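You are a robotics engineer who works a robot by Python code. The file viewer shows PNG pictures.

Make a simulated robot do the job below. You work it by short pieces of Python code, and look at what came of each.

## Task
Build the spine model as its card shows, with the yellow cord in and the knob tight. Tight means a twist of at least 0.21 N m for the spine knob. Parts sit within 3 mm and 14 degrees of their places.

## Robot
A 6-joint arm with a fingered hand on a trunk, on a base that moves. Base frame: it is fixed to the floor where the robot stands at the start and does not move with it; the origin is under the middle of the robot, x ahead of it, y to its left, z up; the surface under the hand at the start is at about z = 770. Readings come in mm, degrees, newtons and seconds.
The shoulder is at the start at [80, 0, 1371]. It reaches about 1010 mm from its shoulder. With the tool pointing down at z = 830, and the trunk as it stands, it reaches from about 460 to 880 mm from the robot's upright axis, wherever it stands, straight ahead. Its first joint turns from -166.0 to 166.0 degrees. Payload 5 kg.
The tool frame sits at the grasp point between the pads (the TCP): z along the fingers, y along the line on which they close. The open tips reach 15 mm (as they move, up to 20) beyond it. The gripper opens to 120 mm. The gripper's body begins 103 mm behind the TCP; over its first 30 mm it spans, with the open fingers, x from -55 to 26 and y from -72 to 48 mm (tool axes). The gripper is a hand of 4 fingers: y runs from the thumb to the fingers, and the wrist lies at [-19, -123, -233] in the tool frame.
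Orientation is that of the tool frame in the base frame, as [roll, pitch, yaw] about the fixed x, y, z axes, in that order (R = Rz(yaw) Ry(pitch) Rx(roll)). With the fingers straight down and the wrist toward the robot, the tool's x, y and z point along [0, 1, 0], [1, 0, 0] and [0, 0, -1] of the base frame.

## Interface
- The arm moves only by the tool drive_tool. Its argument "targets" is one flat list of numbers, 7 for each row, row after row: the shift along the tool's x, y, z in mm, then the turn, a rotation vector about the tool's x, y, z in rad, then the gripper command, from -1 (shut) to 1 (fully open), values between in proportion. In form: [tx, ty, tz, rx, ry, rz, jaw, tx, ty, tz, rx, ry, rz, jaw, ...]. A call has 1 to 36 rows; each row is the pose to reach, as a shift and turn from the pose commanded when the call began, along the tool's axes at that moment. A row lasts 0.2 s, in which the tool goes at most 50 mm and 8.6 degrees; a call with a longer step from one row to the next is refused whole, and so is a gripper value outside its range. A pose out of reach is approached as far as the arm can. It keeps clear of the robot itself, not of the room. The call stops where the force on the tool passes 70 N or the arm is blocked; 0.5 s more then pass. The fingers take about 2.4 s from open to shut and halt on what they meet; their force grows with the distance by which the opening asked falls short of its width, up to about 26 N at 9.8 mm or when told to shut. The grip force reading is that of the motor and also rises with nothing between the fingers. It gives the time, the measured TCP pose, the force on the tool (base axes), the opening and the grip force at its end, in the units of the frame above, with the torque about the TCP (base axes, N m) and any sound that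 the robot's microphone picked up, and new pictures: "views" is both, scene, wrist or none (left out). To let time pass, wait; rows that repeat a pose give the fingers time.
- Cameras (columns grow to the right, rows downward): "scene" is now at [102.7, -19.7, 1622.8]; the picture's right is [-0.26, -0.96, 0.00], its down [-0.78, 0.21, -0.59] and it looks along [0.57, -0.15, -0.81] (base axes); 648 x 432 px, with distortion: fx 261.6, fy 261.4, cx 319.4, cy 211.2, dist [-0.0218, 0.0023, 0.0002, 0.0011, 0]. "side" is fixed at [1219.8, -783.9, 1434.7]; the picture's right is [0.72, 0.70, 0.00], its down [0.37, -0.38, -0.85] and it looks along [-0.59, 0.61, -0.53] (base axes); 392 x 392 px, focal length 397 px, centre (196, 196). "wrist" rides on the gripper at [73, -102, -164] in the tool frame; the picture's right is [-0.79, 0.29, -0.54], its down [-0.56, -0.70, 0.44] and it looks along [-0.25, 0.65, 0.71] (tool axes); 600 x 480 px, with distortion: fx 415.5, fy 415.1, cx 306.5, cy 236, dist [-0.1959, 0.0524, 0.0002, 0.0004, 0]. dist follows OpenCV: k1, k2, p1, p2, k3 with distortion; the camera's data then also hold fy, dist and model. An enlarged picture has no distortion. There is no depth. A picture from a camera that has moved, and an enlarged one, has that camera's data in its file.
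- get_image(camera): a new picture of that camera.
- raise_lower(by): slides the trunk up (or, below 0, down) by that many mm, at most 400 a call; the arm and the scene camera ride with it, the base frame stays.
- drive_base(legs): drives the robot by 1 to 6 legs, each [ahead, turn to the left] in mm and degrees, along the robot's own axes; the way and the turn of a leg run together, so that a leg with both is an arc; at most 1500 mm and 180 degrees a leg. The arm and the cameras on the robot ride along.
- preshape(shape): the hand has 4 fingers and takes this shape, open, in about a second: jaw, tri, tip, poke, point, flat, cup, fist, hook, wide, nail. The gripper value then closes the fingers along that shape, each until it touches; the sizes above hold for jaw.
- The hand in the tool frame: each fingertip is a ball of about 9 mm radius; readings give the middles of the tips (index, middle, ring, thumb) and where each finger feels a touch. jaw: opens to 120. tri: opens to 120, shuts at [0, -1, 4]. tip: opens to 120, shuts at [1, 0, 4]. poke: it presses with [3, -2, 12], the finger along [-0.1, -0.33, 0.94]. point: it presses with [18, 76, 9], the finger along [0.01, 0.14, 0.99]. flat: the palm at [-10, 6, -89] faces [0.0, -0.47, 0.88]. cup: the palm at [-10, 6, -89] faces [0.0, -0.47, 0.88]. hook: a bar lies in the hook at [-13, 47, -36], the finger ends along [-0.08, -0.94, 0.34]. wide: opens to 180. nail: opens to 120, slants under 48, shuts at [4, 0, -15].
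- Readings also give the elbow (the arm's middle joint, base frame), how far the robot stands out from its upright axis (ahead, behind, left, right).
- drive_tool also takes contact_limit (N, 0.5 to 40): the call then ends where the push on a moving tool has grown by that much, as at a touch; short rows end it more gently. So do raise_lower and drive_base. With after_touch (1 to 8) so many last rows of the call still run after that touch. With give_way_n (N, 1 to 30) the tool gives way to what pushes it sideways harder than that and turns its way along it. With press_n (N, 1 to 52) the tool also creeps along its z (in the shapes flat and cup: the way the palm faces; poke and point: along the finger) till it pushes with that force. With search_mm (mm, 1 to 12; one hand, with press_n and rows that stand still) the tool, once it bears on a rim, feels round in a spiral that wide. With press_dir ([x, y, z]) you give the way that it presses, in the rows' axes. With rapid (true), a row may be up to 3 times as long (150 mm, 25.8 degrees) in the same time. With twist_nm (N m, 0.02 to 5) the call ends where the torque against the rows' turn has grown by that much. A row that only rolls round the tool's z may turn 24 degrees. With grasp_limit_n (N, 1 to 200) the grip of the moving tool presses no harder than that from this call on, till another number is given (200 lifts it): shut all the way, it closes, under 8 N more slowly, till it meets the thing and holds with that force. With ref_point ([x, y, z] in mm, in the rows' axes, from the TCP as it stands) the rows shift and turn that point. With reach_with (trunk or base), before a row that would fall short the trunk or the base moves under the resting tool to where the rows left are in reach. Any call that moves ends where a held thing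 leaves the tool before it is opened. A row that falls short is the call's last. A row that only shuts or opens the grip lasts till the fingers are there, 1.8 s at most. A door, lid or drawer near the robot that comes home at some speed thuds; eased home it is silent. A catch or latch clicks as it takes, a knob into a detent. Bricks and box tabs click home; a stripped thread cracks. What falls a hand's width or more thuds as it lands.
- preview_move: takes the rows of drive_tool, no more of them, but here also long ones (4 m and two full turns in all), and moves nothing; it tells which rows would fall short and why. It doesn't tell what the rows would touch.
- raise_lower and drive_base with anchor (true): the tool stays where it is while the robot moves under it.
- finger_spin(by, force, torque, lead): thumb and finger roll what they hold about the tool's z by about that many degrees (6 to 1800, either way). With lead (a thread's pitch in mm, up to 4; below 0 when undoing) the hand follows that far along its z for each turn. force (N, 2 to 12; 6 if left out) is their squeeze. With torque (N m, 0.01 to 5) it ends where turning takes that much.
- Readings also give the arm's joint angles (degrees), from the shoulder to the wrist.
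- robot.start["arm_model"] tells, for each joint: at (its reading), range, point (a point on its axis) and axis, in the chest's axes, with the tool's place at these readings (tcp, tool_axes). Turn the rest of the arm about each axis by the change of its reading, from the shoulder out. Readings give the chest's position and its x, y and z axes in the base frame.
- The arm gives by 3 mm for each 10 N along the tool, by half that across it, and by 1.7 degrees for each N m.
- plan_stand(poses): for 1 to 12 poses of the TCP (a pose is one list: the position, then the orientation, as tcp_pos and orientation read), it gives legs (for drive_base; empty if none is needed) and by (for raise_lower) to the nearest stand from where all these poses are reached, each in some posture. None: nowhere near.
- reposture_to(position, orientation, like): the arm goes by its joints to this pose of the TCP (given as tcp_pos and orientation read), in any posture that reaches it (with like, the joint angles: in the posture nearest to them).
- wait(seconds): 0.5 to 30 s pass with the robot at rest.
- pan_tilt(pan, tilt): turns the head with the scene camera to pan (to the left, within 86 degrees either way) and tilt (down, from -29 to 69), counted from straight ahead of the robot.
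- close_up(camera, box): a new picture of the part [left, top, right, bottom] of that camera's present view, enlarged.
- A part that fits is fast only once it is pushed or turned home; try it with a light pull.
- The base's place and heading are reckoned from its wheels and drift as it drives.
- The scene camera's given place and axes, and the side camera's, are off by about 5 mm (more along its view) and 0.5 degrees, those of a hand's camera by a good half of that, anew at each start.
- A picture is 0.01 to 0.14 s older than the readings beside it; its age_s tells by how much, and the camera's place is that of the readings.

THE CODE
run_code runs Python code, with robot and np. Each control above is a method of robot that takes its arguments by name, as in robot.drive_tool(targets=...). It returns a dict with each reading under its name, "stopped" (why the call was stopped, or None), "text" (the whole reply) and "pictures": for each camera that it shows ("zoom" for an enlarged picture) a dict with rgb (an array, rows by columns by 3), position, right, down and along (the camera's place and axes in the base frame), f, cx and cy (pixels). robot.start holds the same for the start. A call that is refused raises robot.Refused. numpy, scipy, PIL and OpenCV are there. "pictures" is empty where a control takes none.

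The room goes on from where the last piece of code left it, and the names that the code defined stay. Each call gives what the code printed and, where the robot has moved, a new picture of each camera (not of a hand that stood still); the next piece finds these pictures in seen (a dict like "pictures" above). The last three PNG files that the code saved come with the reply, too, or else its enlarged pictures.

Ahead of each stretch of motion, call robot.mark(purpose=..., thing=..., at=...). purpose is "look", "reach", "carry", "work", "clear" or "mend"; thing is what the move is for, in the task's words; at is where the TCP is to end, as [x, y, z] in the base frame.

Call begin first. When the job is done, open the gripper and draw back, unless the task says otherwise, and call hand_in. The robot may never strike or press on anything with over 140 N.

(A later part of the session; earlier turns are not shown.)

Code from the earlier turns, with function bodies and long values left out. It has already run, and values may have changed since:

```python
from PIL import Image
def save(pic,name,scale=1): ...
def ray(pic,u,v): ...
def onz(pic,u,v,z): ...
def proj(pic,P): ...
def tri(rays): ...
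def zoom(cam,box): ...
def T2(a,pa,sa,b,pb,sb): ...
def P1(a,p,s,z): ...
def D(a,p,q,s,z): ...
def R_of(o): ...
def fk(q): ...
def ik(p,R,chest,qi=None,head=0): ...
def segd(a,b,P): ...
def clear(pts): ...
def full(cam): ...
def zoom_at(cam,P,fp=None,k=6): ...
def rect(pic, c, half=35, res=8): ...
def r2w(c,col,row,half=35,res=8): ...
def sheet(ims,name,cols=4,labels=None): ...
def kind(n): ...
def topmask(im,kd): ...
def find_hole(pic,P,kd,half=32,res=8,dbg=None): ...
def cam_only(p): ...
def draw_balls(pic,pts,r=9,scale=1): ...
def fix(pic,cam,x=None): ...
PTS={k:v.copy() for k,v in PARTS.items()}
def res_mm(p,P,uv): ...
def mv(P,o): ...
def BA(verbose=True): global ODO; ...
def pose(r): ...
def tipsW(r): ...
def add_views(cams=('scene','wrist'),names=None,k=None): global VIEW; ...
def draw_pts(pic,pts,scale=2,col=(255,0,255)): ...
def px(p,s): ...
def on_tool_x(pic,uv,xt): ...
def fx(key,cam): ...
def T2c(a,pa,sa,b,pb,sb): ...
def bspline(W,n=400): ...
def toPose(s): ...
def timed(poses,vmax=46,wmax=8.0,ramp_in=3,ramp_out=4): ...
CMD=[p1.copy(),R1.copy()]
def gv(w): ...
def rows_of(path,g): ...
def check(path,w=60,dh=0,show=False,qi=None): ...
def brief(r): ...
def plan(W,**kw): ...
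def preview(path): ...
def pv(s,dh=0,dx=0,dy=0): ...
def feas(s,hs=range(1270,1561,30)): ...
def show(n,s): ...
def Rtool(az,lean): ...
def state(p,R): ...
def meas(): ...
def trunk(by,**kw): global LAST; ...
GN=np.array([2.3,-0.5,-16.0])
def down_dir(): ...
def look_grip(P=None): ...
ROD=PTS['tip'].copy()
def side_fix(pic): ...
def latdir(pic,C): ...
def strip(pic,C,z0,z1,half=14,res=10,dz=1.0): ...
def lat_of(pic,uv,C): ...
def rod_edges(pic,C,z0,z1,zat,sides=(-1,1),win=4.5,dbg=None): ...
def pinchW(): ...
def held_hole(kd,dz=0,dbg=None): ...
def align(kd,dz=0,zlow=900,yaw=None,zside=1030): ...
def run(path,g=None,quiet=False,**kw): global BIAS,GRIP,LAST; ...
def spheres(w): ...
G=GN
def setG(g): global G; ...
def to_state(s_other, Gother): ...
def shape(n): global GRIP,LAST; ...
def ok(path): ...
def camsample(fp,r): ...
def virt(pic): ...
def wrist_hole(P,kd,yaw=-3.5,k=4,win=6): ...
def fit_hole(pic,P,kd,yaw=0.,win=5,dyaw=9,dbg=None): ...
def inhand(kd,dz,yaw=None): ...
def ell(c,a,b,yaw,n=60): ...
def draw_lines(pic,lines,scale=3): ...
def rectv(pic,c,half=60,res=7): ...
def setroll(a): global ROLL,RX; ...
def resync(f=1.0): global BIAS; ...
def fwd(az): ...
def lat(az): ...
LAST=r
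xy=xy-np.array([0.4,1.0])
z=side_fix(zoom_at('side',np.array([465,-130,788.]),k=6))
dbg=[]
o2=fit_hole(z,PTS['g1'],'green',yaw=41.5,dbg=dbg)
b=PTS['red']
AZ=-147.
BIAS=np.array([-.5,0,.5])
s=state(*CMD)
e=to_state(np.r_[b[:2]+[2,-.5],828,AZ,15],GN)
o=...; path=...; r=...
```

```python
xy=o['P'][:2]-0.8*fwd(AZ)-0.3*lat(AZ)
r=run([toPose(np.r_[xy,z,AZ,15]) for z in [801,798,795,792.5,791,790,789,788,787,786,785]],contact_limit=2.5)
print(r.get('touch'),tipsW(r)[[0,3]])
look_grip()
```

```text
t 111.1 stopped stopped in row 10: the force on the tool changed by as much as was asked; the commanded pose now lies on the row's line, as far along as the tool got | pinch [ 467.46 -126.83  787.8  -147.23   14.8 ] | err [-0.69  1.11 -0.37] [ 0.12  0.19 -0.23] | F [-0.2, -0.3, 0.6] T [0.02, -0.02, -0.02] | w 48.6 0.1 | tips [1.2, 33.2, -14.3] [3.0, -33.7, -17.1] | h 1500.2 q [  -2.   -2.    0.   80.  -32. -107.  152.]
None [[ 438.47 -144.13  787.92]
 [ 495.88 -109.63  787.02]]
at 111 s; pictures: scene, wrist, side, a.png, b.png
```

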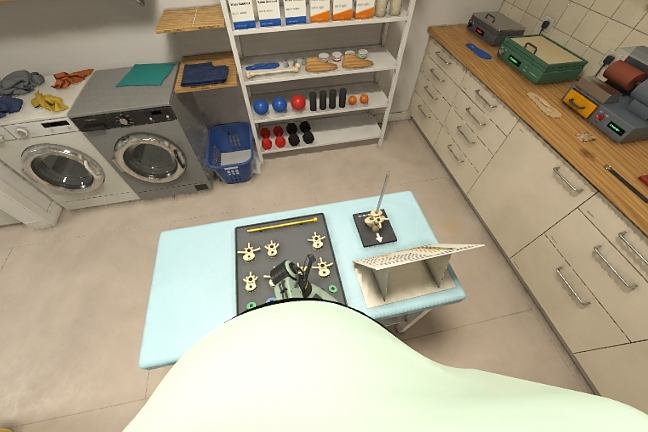

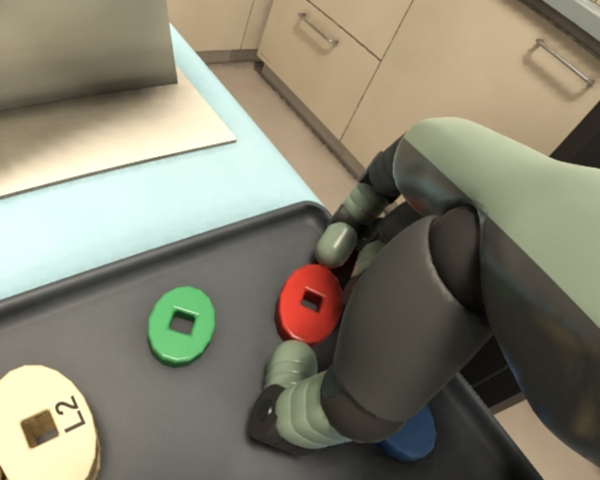

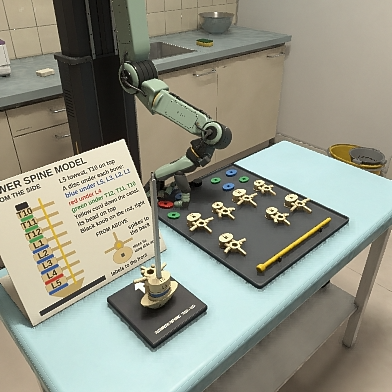

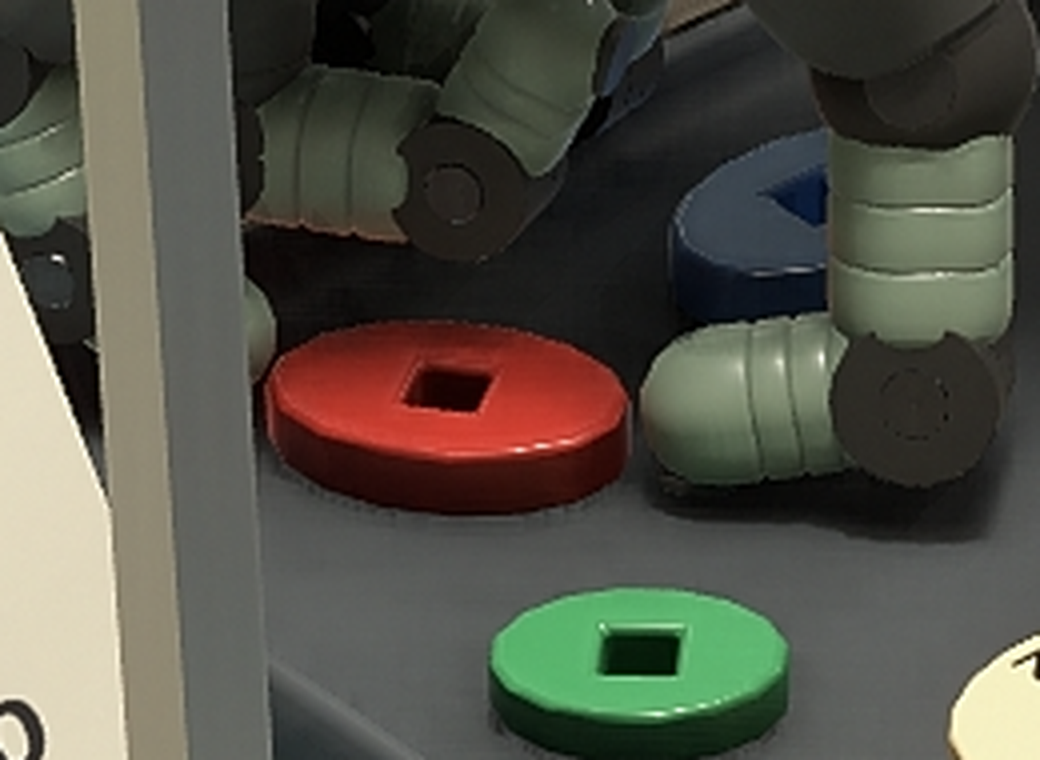

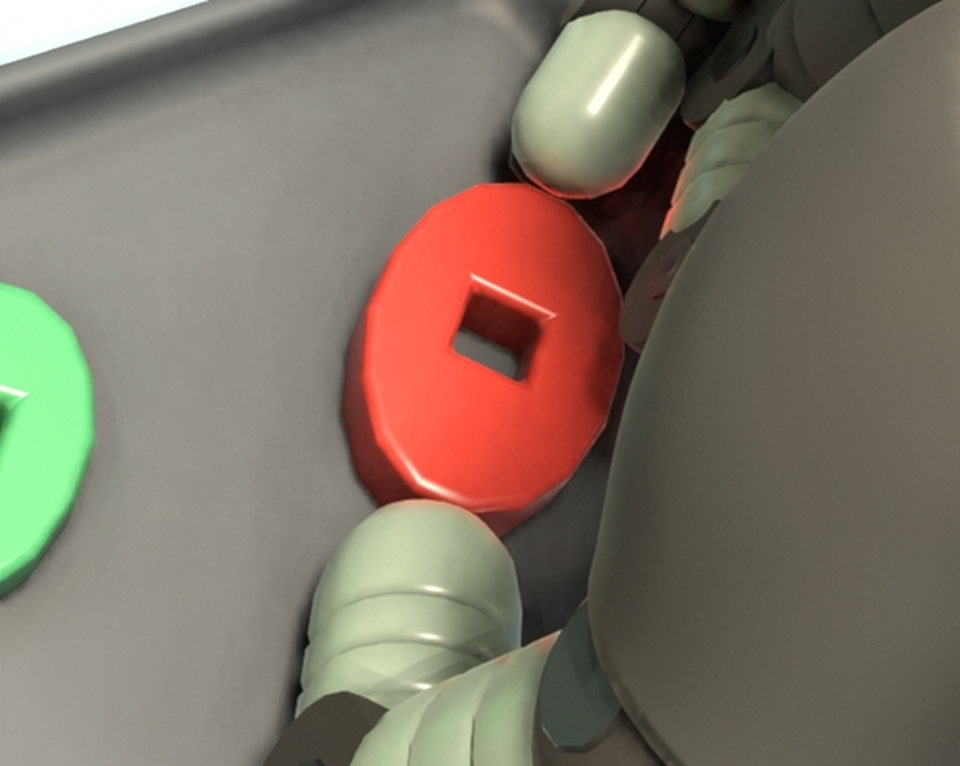

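```python
def hold(): return [(CMD[0].copy(),CMD[1].copy())]
def both(r):
    t=r.get('touch');return bool(t) and t[0] is not None and t[3] is not None
def pinch_disc(kd,wmin):
    r=run(hold(),-1,grasp_limit_n=5,press_n=3,press_dir=down_dir());print(r.get('touch'))
    CMD[0]=CMD[0]+[0,0,-1.0]
    if r['width']<wmin or not both(r): return False
    s=state(*CMD);r=run([toPose(s+[0,0,dz,0,0]) for dz in (5,13,21)]);print(r.get('touch'))
    return r['width']>wmin and both(r)
robot.mark(purpose='carry',thing='red disc under L4',at=[float(ROD[0]),float(ROD[1]),865.])
good=pinch_disc('red',38)
o=inhand('red',0,yaw=31);look_grip()
if good:
    dy=(o['yaw']-state(*CMD)[3]+45)%90-45;AZR=-93.6-dy
    s=state(*CMD)
    path=plan([s+[5,5,40,12,0],[540,-110,990,-105,15],[660,-270,1150,AZR,15],[753,-406,1160,AZR,15],[753,-406,1129,AZR,15]])
    T=check(path,w=44)
    if ok(path) and T[:,3].min()>85 and T[:,4].min()>30:
        r=run(path);print(r.get('touch'));A=align('red');look_grip()
```

```text
t 112.6 stopped None | pinch [ 467.94 -126.65  787.3  -147.1    14.8 ] | err [-0.19  1.31 -0.87] [ 0.17  0.11 -0.1 ] | F [0.4, 0.5, 2.8] T [0.02, -0.05, -0.02] | w 42.2 5.0 | tips [2.9, 30.2, -14.5] [2.4, -30.5, -17.2] | h 1500.3 q [  -2.   -2.    0.   80.  -32. -107.  152.]
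[[3.4, 24.2, -12.6], None, None, [2.0, -26.7, -13.1]]
t 113.6 stopped None | pinch [ 465.86 -127.23  805.9  -147.23   14.8 ] | err [-2.29  0.71 -2.27] [ 0.12  0.19 -0.23] | F [0.0, -0.3, -0.2] T [-0.04, 0.01, 0.02] | w 42.0 5.1 | tips [2.9, 30.2, -14.5] [2.4, -30.5, -17.2] | h 1500.3 q [  -2.   -2.    0.   84.  -32. -110.  150.]
[[3.2, 23.6, -12.2], None, None, [3.3, -24.1, -15.0]]
in hand: forward 1.15 toward index -0.41 yaw -0.6 [ 9.3 10.9]
rows 18 ikerr 0.0 j4min 86 j6min -111 armaxis-card 197 hand-card 64 hand-rod 14 lowest 802
t 117.7 stopped None | pinch [ 749.1  -405.88 1128.5   -92.95   14.9 ] | err [-3.92  0.17 -0.51] [0.2  0.09 0.07] | F [0.3, -0.5, -1.0] T [-0.01, 0.03, -0.03] | w 38.7 3.2 | tips [3.2, 28.9, -15.6] [3.0, -30.3, -15.6] | h 1500.3 q [ 28.  33.   0.  89. -30. -90.  61.]
[[1.8, 24.2, -6.3], None, None, [5.5, -22.6, -6.7]]
hole [ 752.74 -406.92 1122.52] resid 0.42 rel pinch [ 3.64 -1.04 -5.98] yaw w/s -7.5 -6.8 size [10.8  9.4] [11.6 10.9]
rod wrist [-2.05 -2.05  0.  ] side [0.37 0.05 0.01] | hole-rod [-0.27 -0.6 ]  by triangulation [ 1.38 -1.42]  by reading [-2.25 -0.38]
at 118 s; pictures: scene, wrist, side, c.png, a.png, b.png
```

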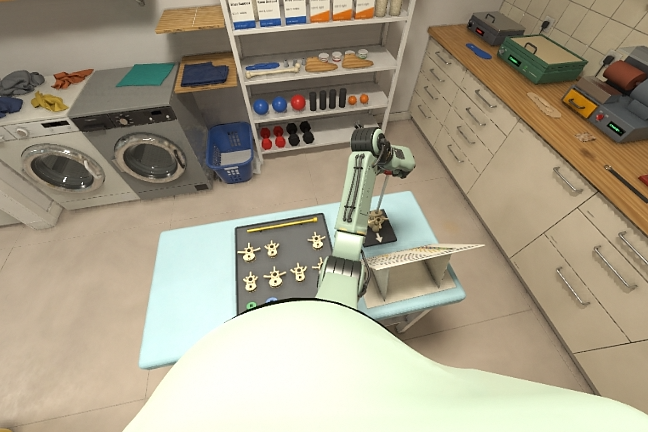

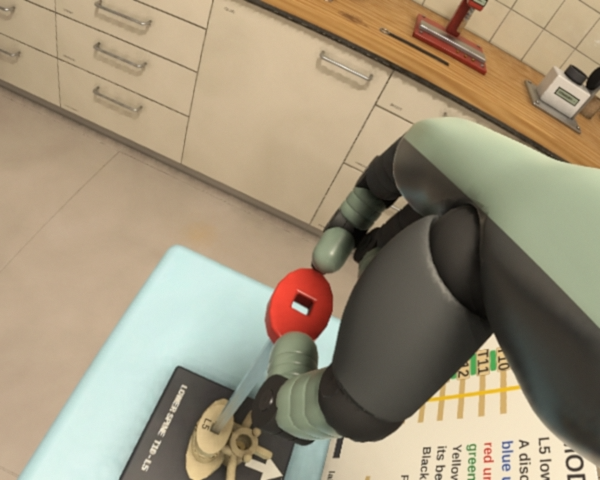

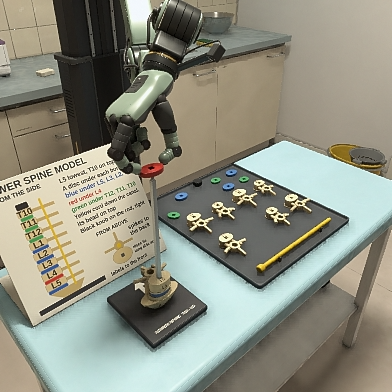

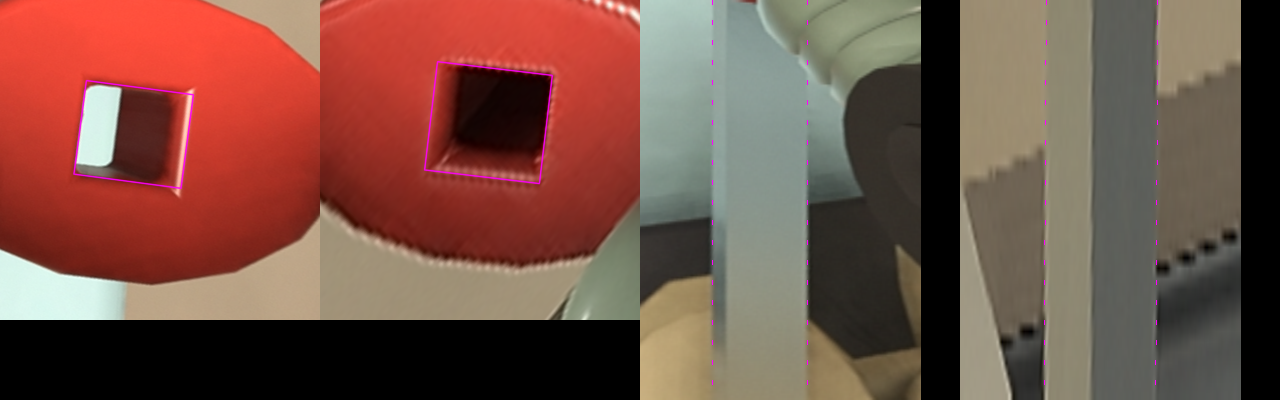

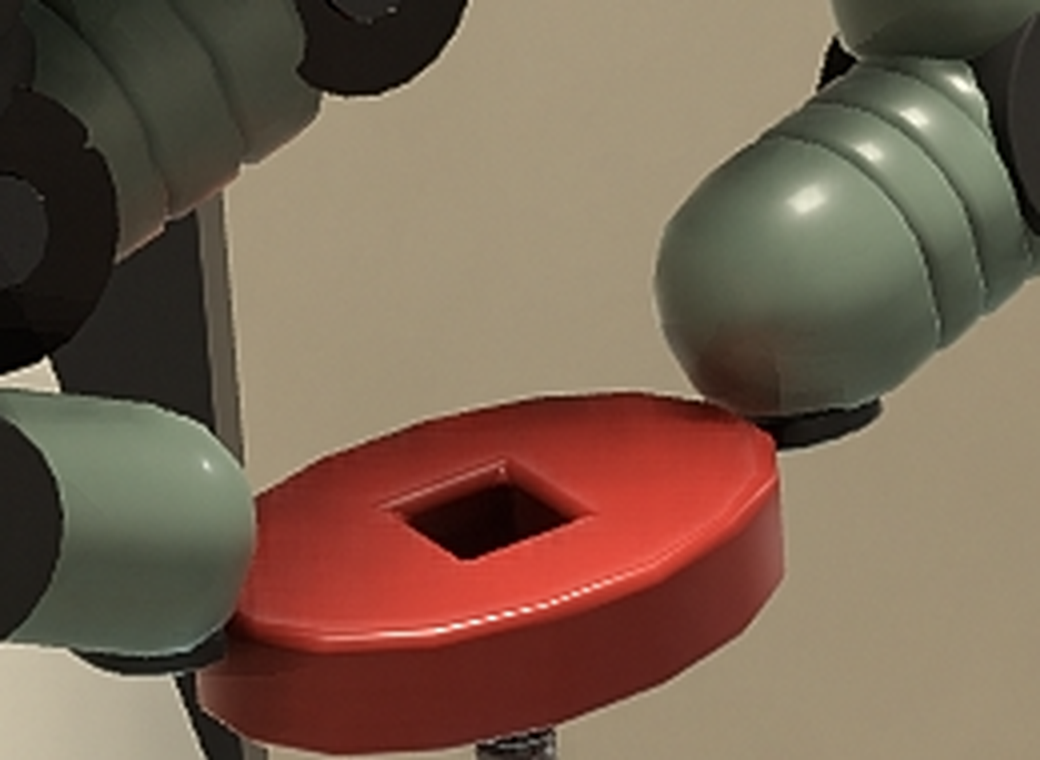

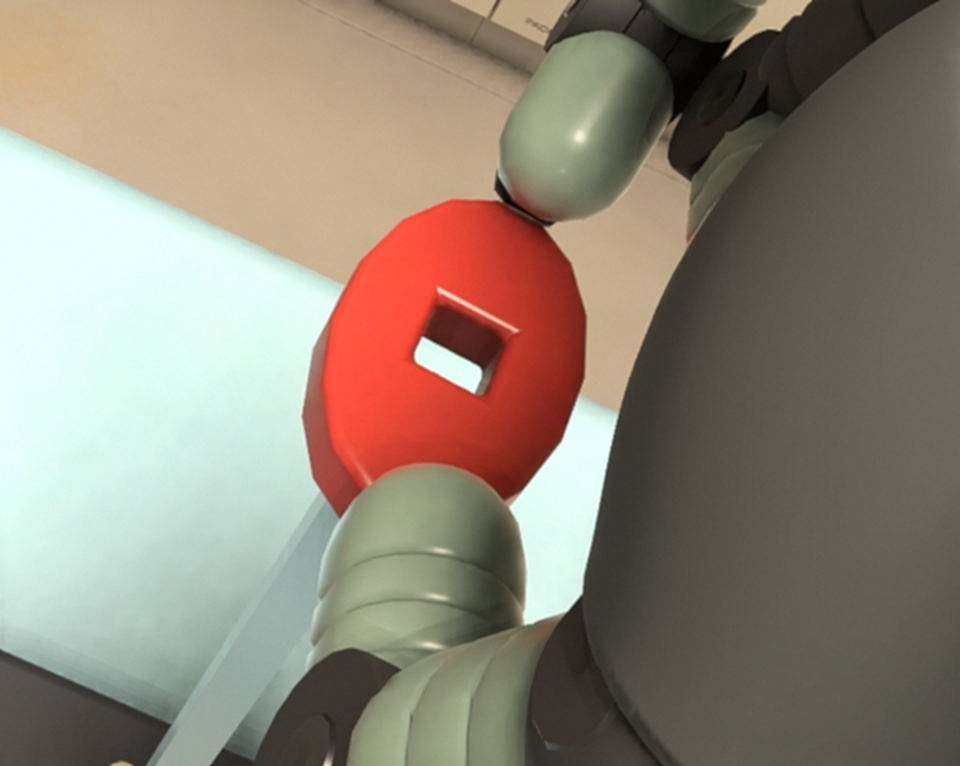

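```python
o=inhand('red',-6)
s=state(*CMD);Hc=np.r_[o['P'][:2]-0.6*fwd(s[3]),s[2]-9]
setG(CMD[1].T@(Hc-CMD[0]));print(G)
s=state(*CMD);XY=s[:2]-A['off']+[0.3,0];AZ=s[3]+3.2;z0=s[2]
r=run([toPose(np.r_[XY,z0-d,AZ,15]) for d in [0.5,3,6,9,12,15,18,21,25,30,35]],contact_limit=3);print(r.get('touch'))
if not r['stopped']:
    r=run([toPose(np.r_[XY,z,AZ,l]) for z,l in zip(np.linspace(z0-40,1046,8),[16.5,18,19.5,21,22.5,23.5,23.5,23.5])],contact_limit=3);print(r.get('touch'))
look_grip()
```

```text
in hand: forward 3.72 toward index 0.81 yaw -4.8 [11.   9.6]
[ 2.98 -0.27 -6.47]
t 120.2 stopped stopped in row 10: the force on the tool changed by as much as was asked; the commanded pose now lies on the row's line, as far along as the tool got | pinch [ 754.32 -407.26 1098.59  -89.85   14.9 ] | err [-2.33 -0.85 -0.96] [ 0.19  0.1  -0.03] | F [-1.3, 1.0, -0.3] T [-0.01, -0.05, 0.02] | w 38.5 3.3 | tips [3.3, 28.5, -13.6] [1.6, -29.6, -15.8] | h 1500.3 q [ 29.  31.   0.  88. -28. -86.  60.]
[[2.9, 23.6, -6.5], None, None, [3.4, -22.8, -6.6]]
at 120 s; pictures: scene, wrist, side, a.png, b.png
```

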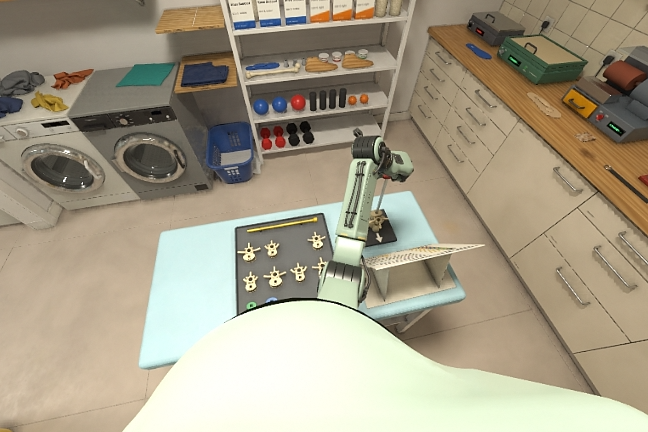

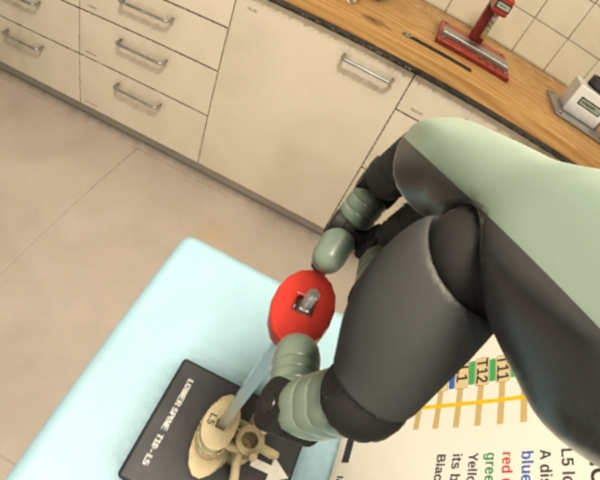

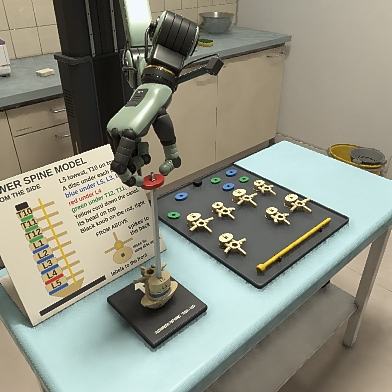

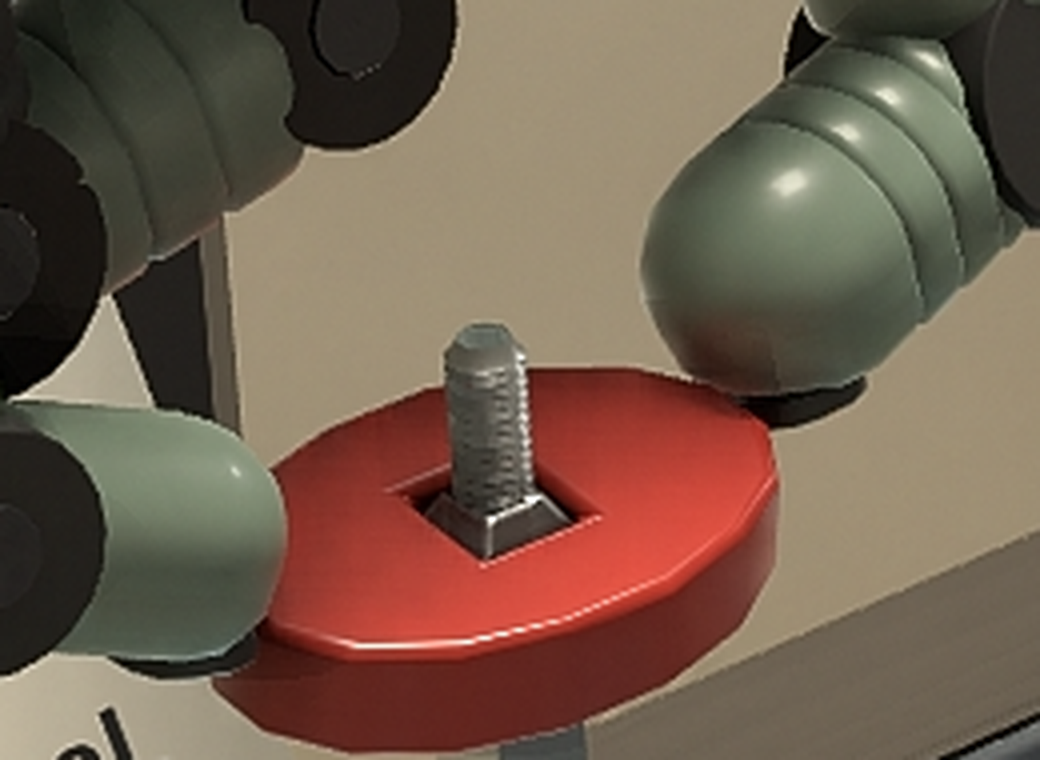

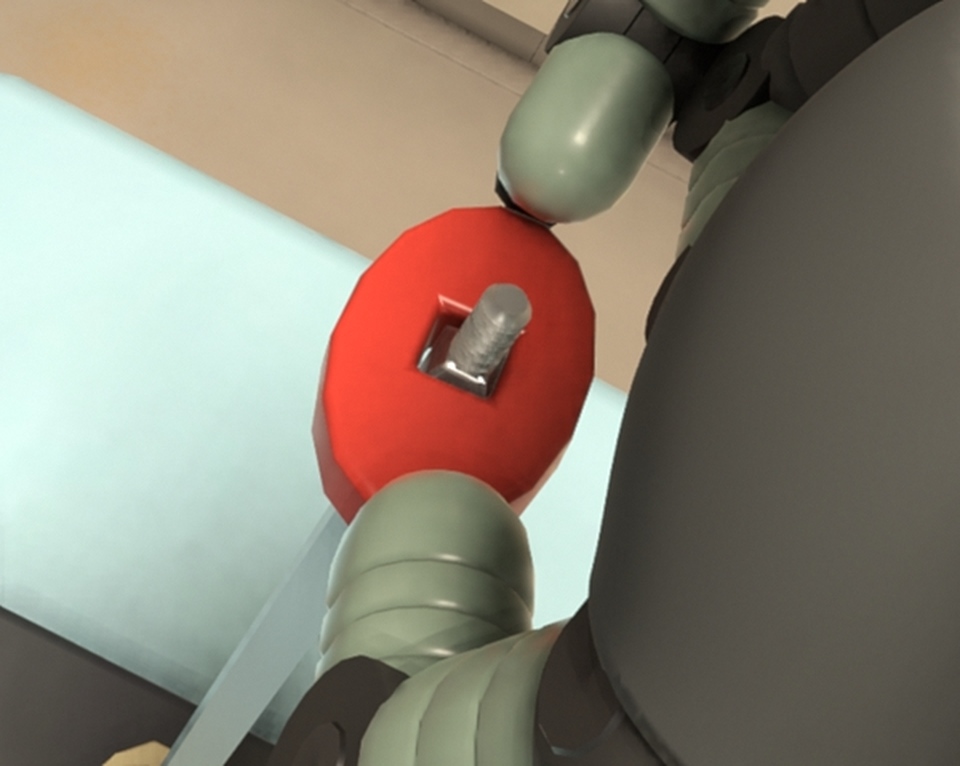

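```python
s=state(*CMD);XY=s[:2]+[-1.0,0.5];z0=s[2]
path=[toPose(np.r_[XY,z0-d,AZ,l]) for d,l in [(0,16.5),(2,18),(6,19.5),(11,21),(16,22),(21,23),(26,23.5),(31,23.5),(36,23.5),(41,23.5),(46,23.5)]]
r=run(path,contact_limit=3.5);print(r.get('touch'))
look_grip()
```

```text
t 122.8 stopped None | pinch [ 753.51 -405.53 1050.89  -90.14   23.2 ] | err [-2.18  0.34 -2.65] [-0.09  0.3  -0.32] | F [-3.1, -0.7, 0.8] T [0.0, -0.01, 0.01] | w 39.6 3.6 | tips [2.7, 27.9, -15.2] [2.3, -29.9, -16.7] | h 1500.3 q [ 30.  25.   0.  88. -25. -74.  66.]
[[1.9, 24.2, -7.0], None, None, [4.2, -22.7, -6.3]]
at 123 s; pictures: scene, wrist, side, a.png, b.png
```

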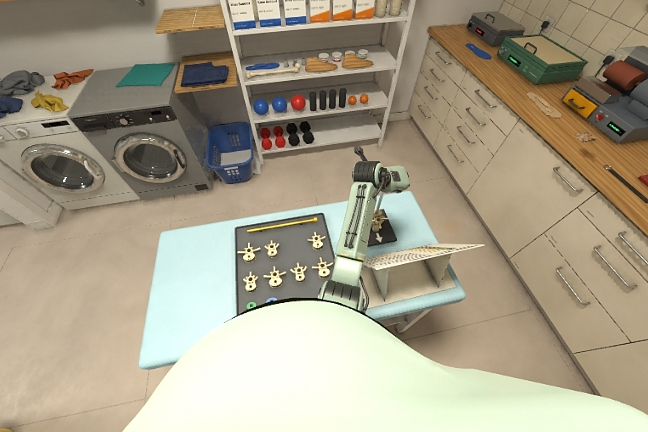

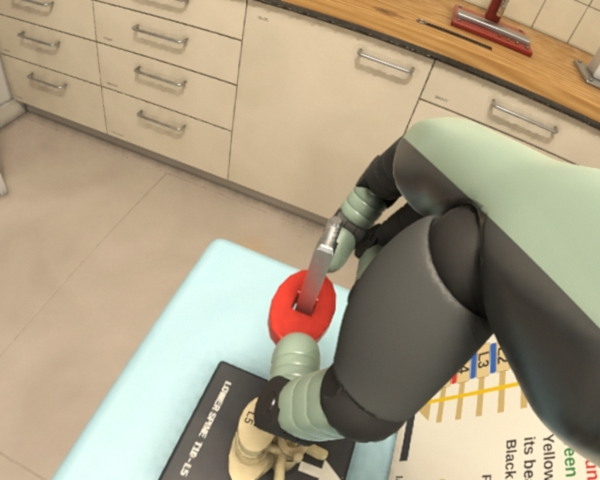

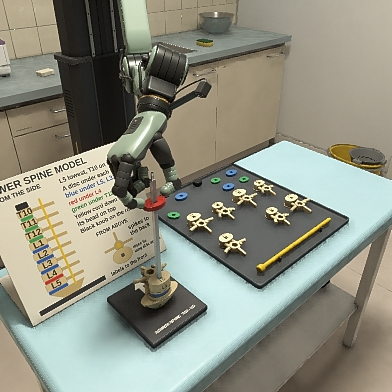

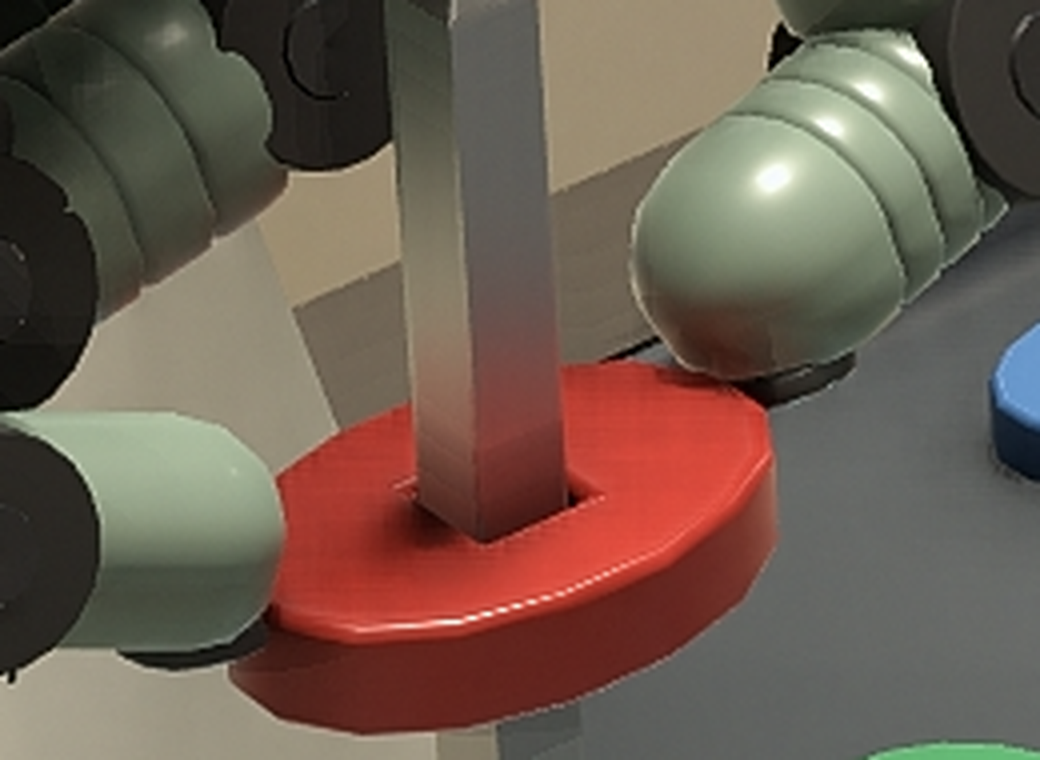

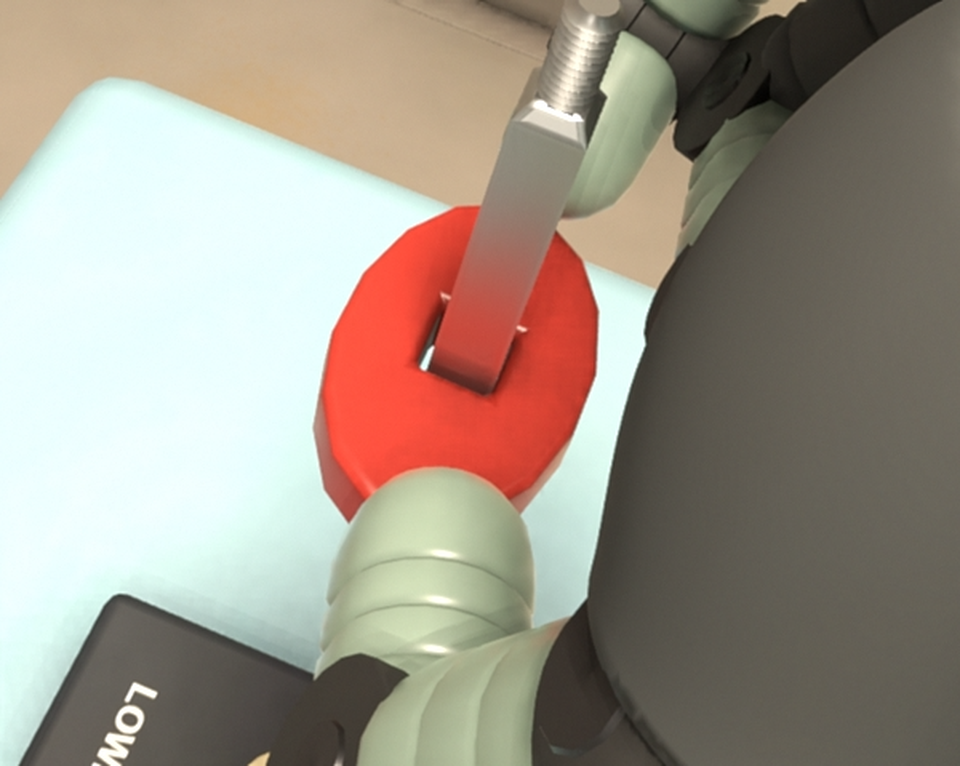

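```python
XY=XY+[-1.8,-0.2]
r=run(plan([np.r_[XY,1047,AZ,23.5],np.r_[XY,1030,AZ,23.5],np.r_[XY,1000,AZ,23.5]],vmax=14,ramp_in=2,ramp_out=1));print(r.get('touch'))
F=np.array(r['contact_force']);XY=XY+np.clip(0.4*F[:2]*(abs(F[:2])>0.9),-1,1)
r=run(plan([np.r_[XY,980,AZ,23.5],np.r_[XY,888,AZ,23.5]],vmax=20,ramp_in=1,ramp_out=2));print(r.get('touch'))
r=run([toPose(np.r_[XY,z,AZ,23.5]) for z in [884,881,879,877.5,876,874.5,873,871.5,870]],contact_limit=2.0);print(r.get('touch'))
save(zoom_at('side',pinchW(),k=6),'a.png',2)
robot.mark(purpose='clear',thing='red disc under L4',at=[710.,-400.,910.])
r=run(hold(),gv(49))
save(zoom_at('side',pinchW(),k=6),'b.png',2)
```

```text
t 124.4 stopped None | pinch [ 750.39 -406.54  997.89  -89.9    23.3 ] | err [-3.48 -0.46 -2.11] [-0.    0.2  -0.08] | F [0.0, 0.6, 0.4] T [-0.02, -0.03, 0.03] | w 38.6 3.0 | tips [2.6, 28.4, -15.2] [2.9, -29.1, -16.2] | h 1500.3 q [ 31.  23.   0.  82. -26. -67.  70.]
[[1.8, 23.0, -7.4], None, None, [7.2, -22.3, -6.1]]
t 126.4 stopped None | pinch [ 752.29 -407.34  884.49  -89.9    23.3 ] | err [-1.58 -1.26 -3.51] [-0.    0.2  -0.08] | F [0.1, -0.2, -0.1] T [0.02, -0.02, 0.0] | w 38.9 3.3 | tips [2.9, 29.3, -15.4] [2.4, -29.2, -17.2] | h 1500.3 q [ 30.  23.   0.  63. -32. -50.  81.]
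[[-0.8, 22.4, -6.7], None, None, [3.8, -21.8, -7.6]]
t 127.8 stopped stopped in row 5: the force on the tool changed by as much as was asked; the commanded pose now lies on the row's line, as far along as the tool got | pinch [ 751.89 -406.64  876.49  -89.9    23.3 ] | err [-1.98 -0.56 -2.92] [-0.    0.2  -0.08] | F [-0.7, -0.2, 1.0] T [-0.06, 0.04, 0.03] | w 38.9 3.4 | tips [2.9, 29.3, -15.4] [2.4, -29.2, -17.2] | h 1500.3 q [ 30.  23.   0.  61. -33. -49.  82.]
[[0.0, 22.9, -7.7], None, None, [4.2, -22.1, -7.1]]
t 129.3 stopped None | pinch [ 753.09 -405.74  875.99  -89.9    23.3 ] | err [-0.78  0.34 -3.42] [-0.    0.2  -0.08] | F [0.0, 0.4, 1.3] T [-0.03, 0.0, 0.0] | w 48.9 0.2 | tips [2.1, 33.2, -14.2] [1.6, -34.8, -16.7] | h 1500.3 q [ 30.  23.   0.  61. -33. -49.  82.]
at 129 s; pictures: scene, wrist, side, a.png, b.png
```

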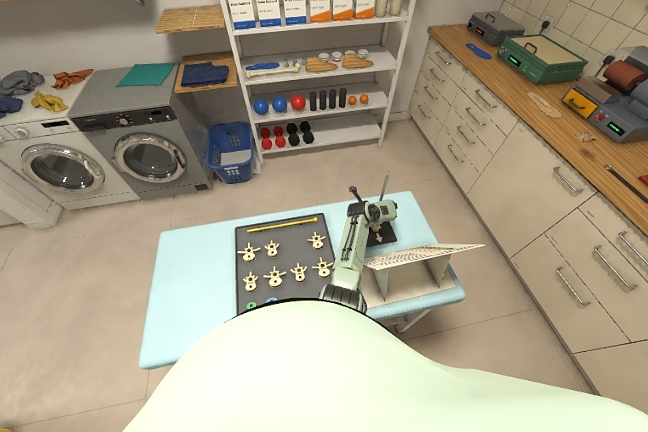

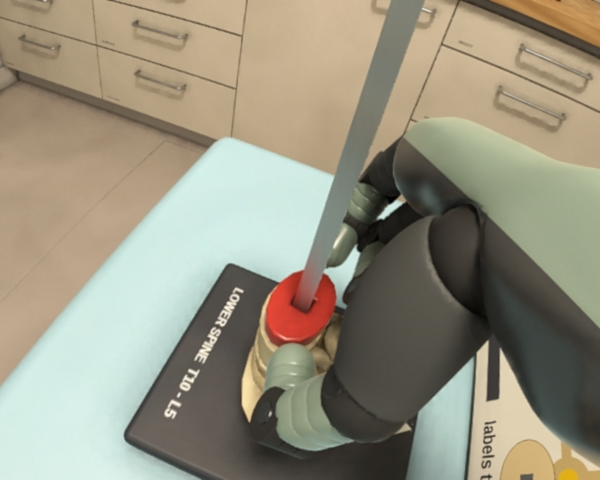

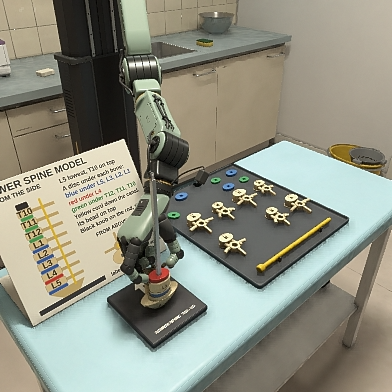

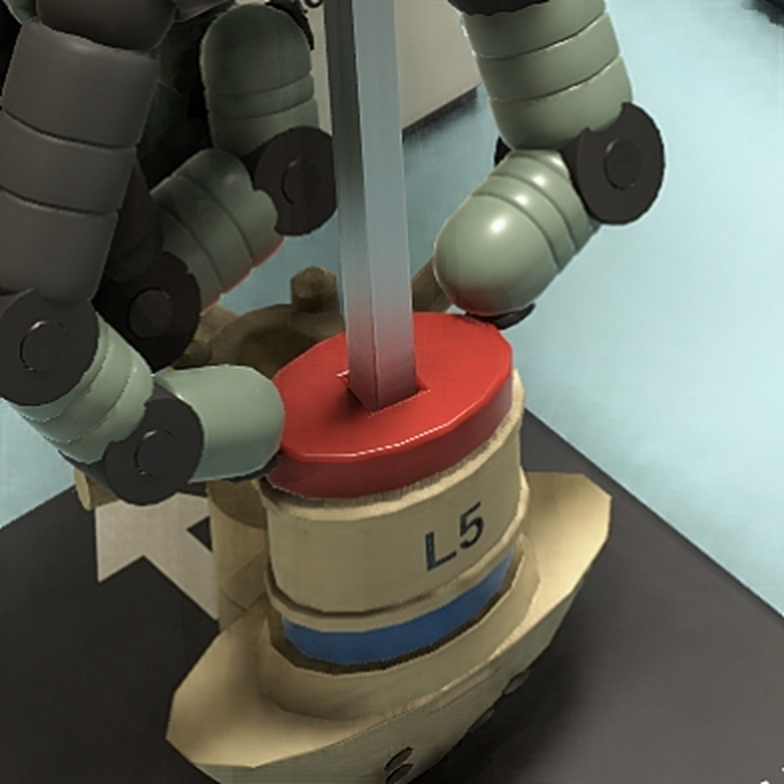

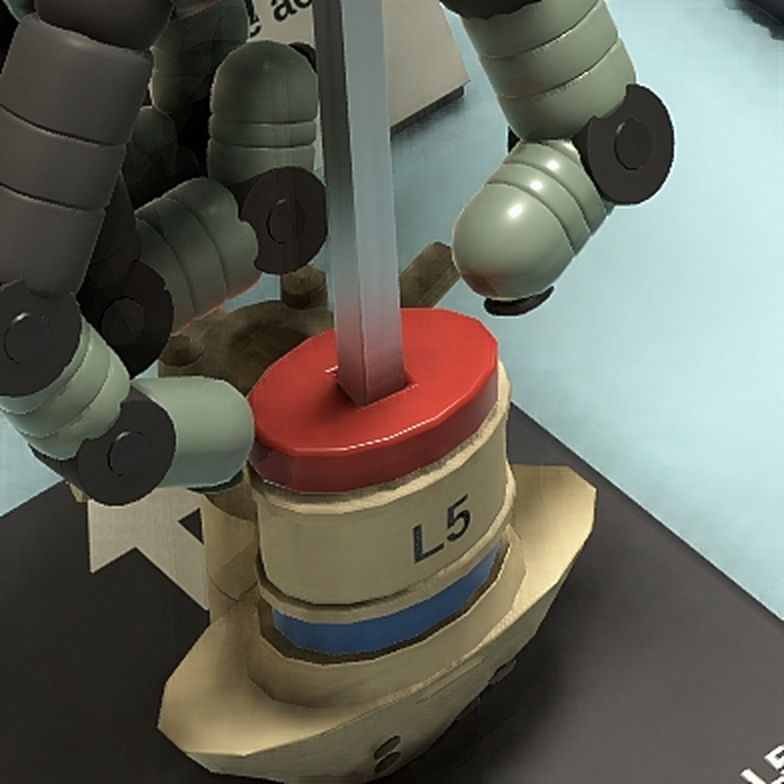

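```python
WID=dict(L5=50,L4=48,L3=46,L2=44,L1=42,T12=40,T11=37.5,T10=35)
def retreat(w,zend=None,az_end=-80):
    s=state(*CMD);z=s[2];zend=zend or z+35
    path=plan([s+[-5,0,18,0,0],s+[-52,0,42,0,0],[695,-330,max(z+48,zend),-92,21],[685,-265,zend,az_end,20]])
    T=check(path,w=w)
    assert ok(path) and T[:,3].min()>75 and T[:,4].min()>30
    r=run(path);resync()
def reach_bone(n,H=None,AZB=85.5,lean=23,via=None):
    b=PTS[n];h=LAST['chest position'][2];dh=0 if H is None else H-h
    robot.mark(purpose='reach',thing='bone '+n,at=[float(b[0]),float(b[1]),796.])
    s=state(*CMD);xy=b[:2]+[2,-0.5]
    if abs(dh)>1:
        e=np.r_[xy,811-dh,AZB,lean];W=[np.r_[0.5*s[:2]+0.5*xy+[-15,20],max(s[2],e[2]),-10,14],e+[-8,-5,4,-25,-6],e]
    else:
        e=np.r_[xy,811,AZB,lean];W=[np.r_[0.5*s[:2]+0.5*xy+[10,20],0.5*s[2]+440,-10,14],e+[0,-8,45,-18,-5],e+[0,0,22,0,0],e]
    if via is not None: W[0]=via
    path=plan(W);T=check(path,w=80)
    assert ok(path) and T[:,3].min()>85 and T[:,4].min()>30 and T[:,5].min()>20
    r=run(path,np.interp(np.arange(len(path)),[0,8],[.8,gv(WID[n]+16)]))
    if abs(dh)>1: r=trunk(dh)
    dz=0.5*(BIAS[2]+pose(r)[0][2]-CMD[0][2])
    o=wrist_hole(b+[2,0,-dz],'bone',win=7);print('hole',o['P'],round(o['yaw'],1),o['size'],'dz',dz);Image.fromarray(o['img']).save('c.png')
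    return o,dz
setG(GN);retreat(50);shape('tip');setroll(1.8)
o,dz=reach_bone('L4');look_grip()
```

```text
rows 8 ikerr 0.0 j4min 65 j6min -65 armaxis-card 103 hand-card 91 hand-rod 8 lowest 885
t 131.4 stopped None | pinch [ 683.84 -267.09  920.57  -80.4    19.9 ] | err [-1.2  -2.12 -2.29] [-0.02  0.1  -0.4 ] | F [0.5, -0.2, 0.2] T [0.01, -0.03, -0.02] | w 49.0 0.1 | tips [2.1, 33.2, -14.2] [1.6, -34.8, -16.7] | h 1500.3 q [ 21.   4.   0.  94. -28. -64.  71.]
rows 25 ikerr 0.0 j4min 51 j6min -101 armaxis-card 126 hand-card 65 hand-rod 89 lowest 800
t 138.6 stopped None | pinch [602.11  53.27 814.11  85.7   23.  ] | err [ 0.75 -0.25  3.11] [0.  0.  0.2] | F [-0.4, -0.7, 0.0] T [-0.03, -0.01, -0.01] | w 63.8 0.1 | tips [-0.4, 41.2, 5.0] [0.3, -41.8, 3.2] | h 1500.3 q [  9.  24.   0.  51.  37. -99. -88.]
hole [600.41  50.43 801.24] -3.9 [9.2 9.2] dz 2.491108619283466
at 139 s; pictures: scene, wrist, side, c.png, a.png, b.png
```

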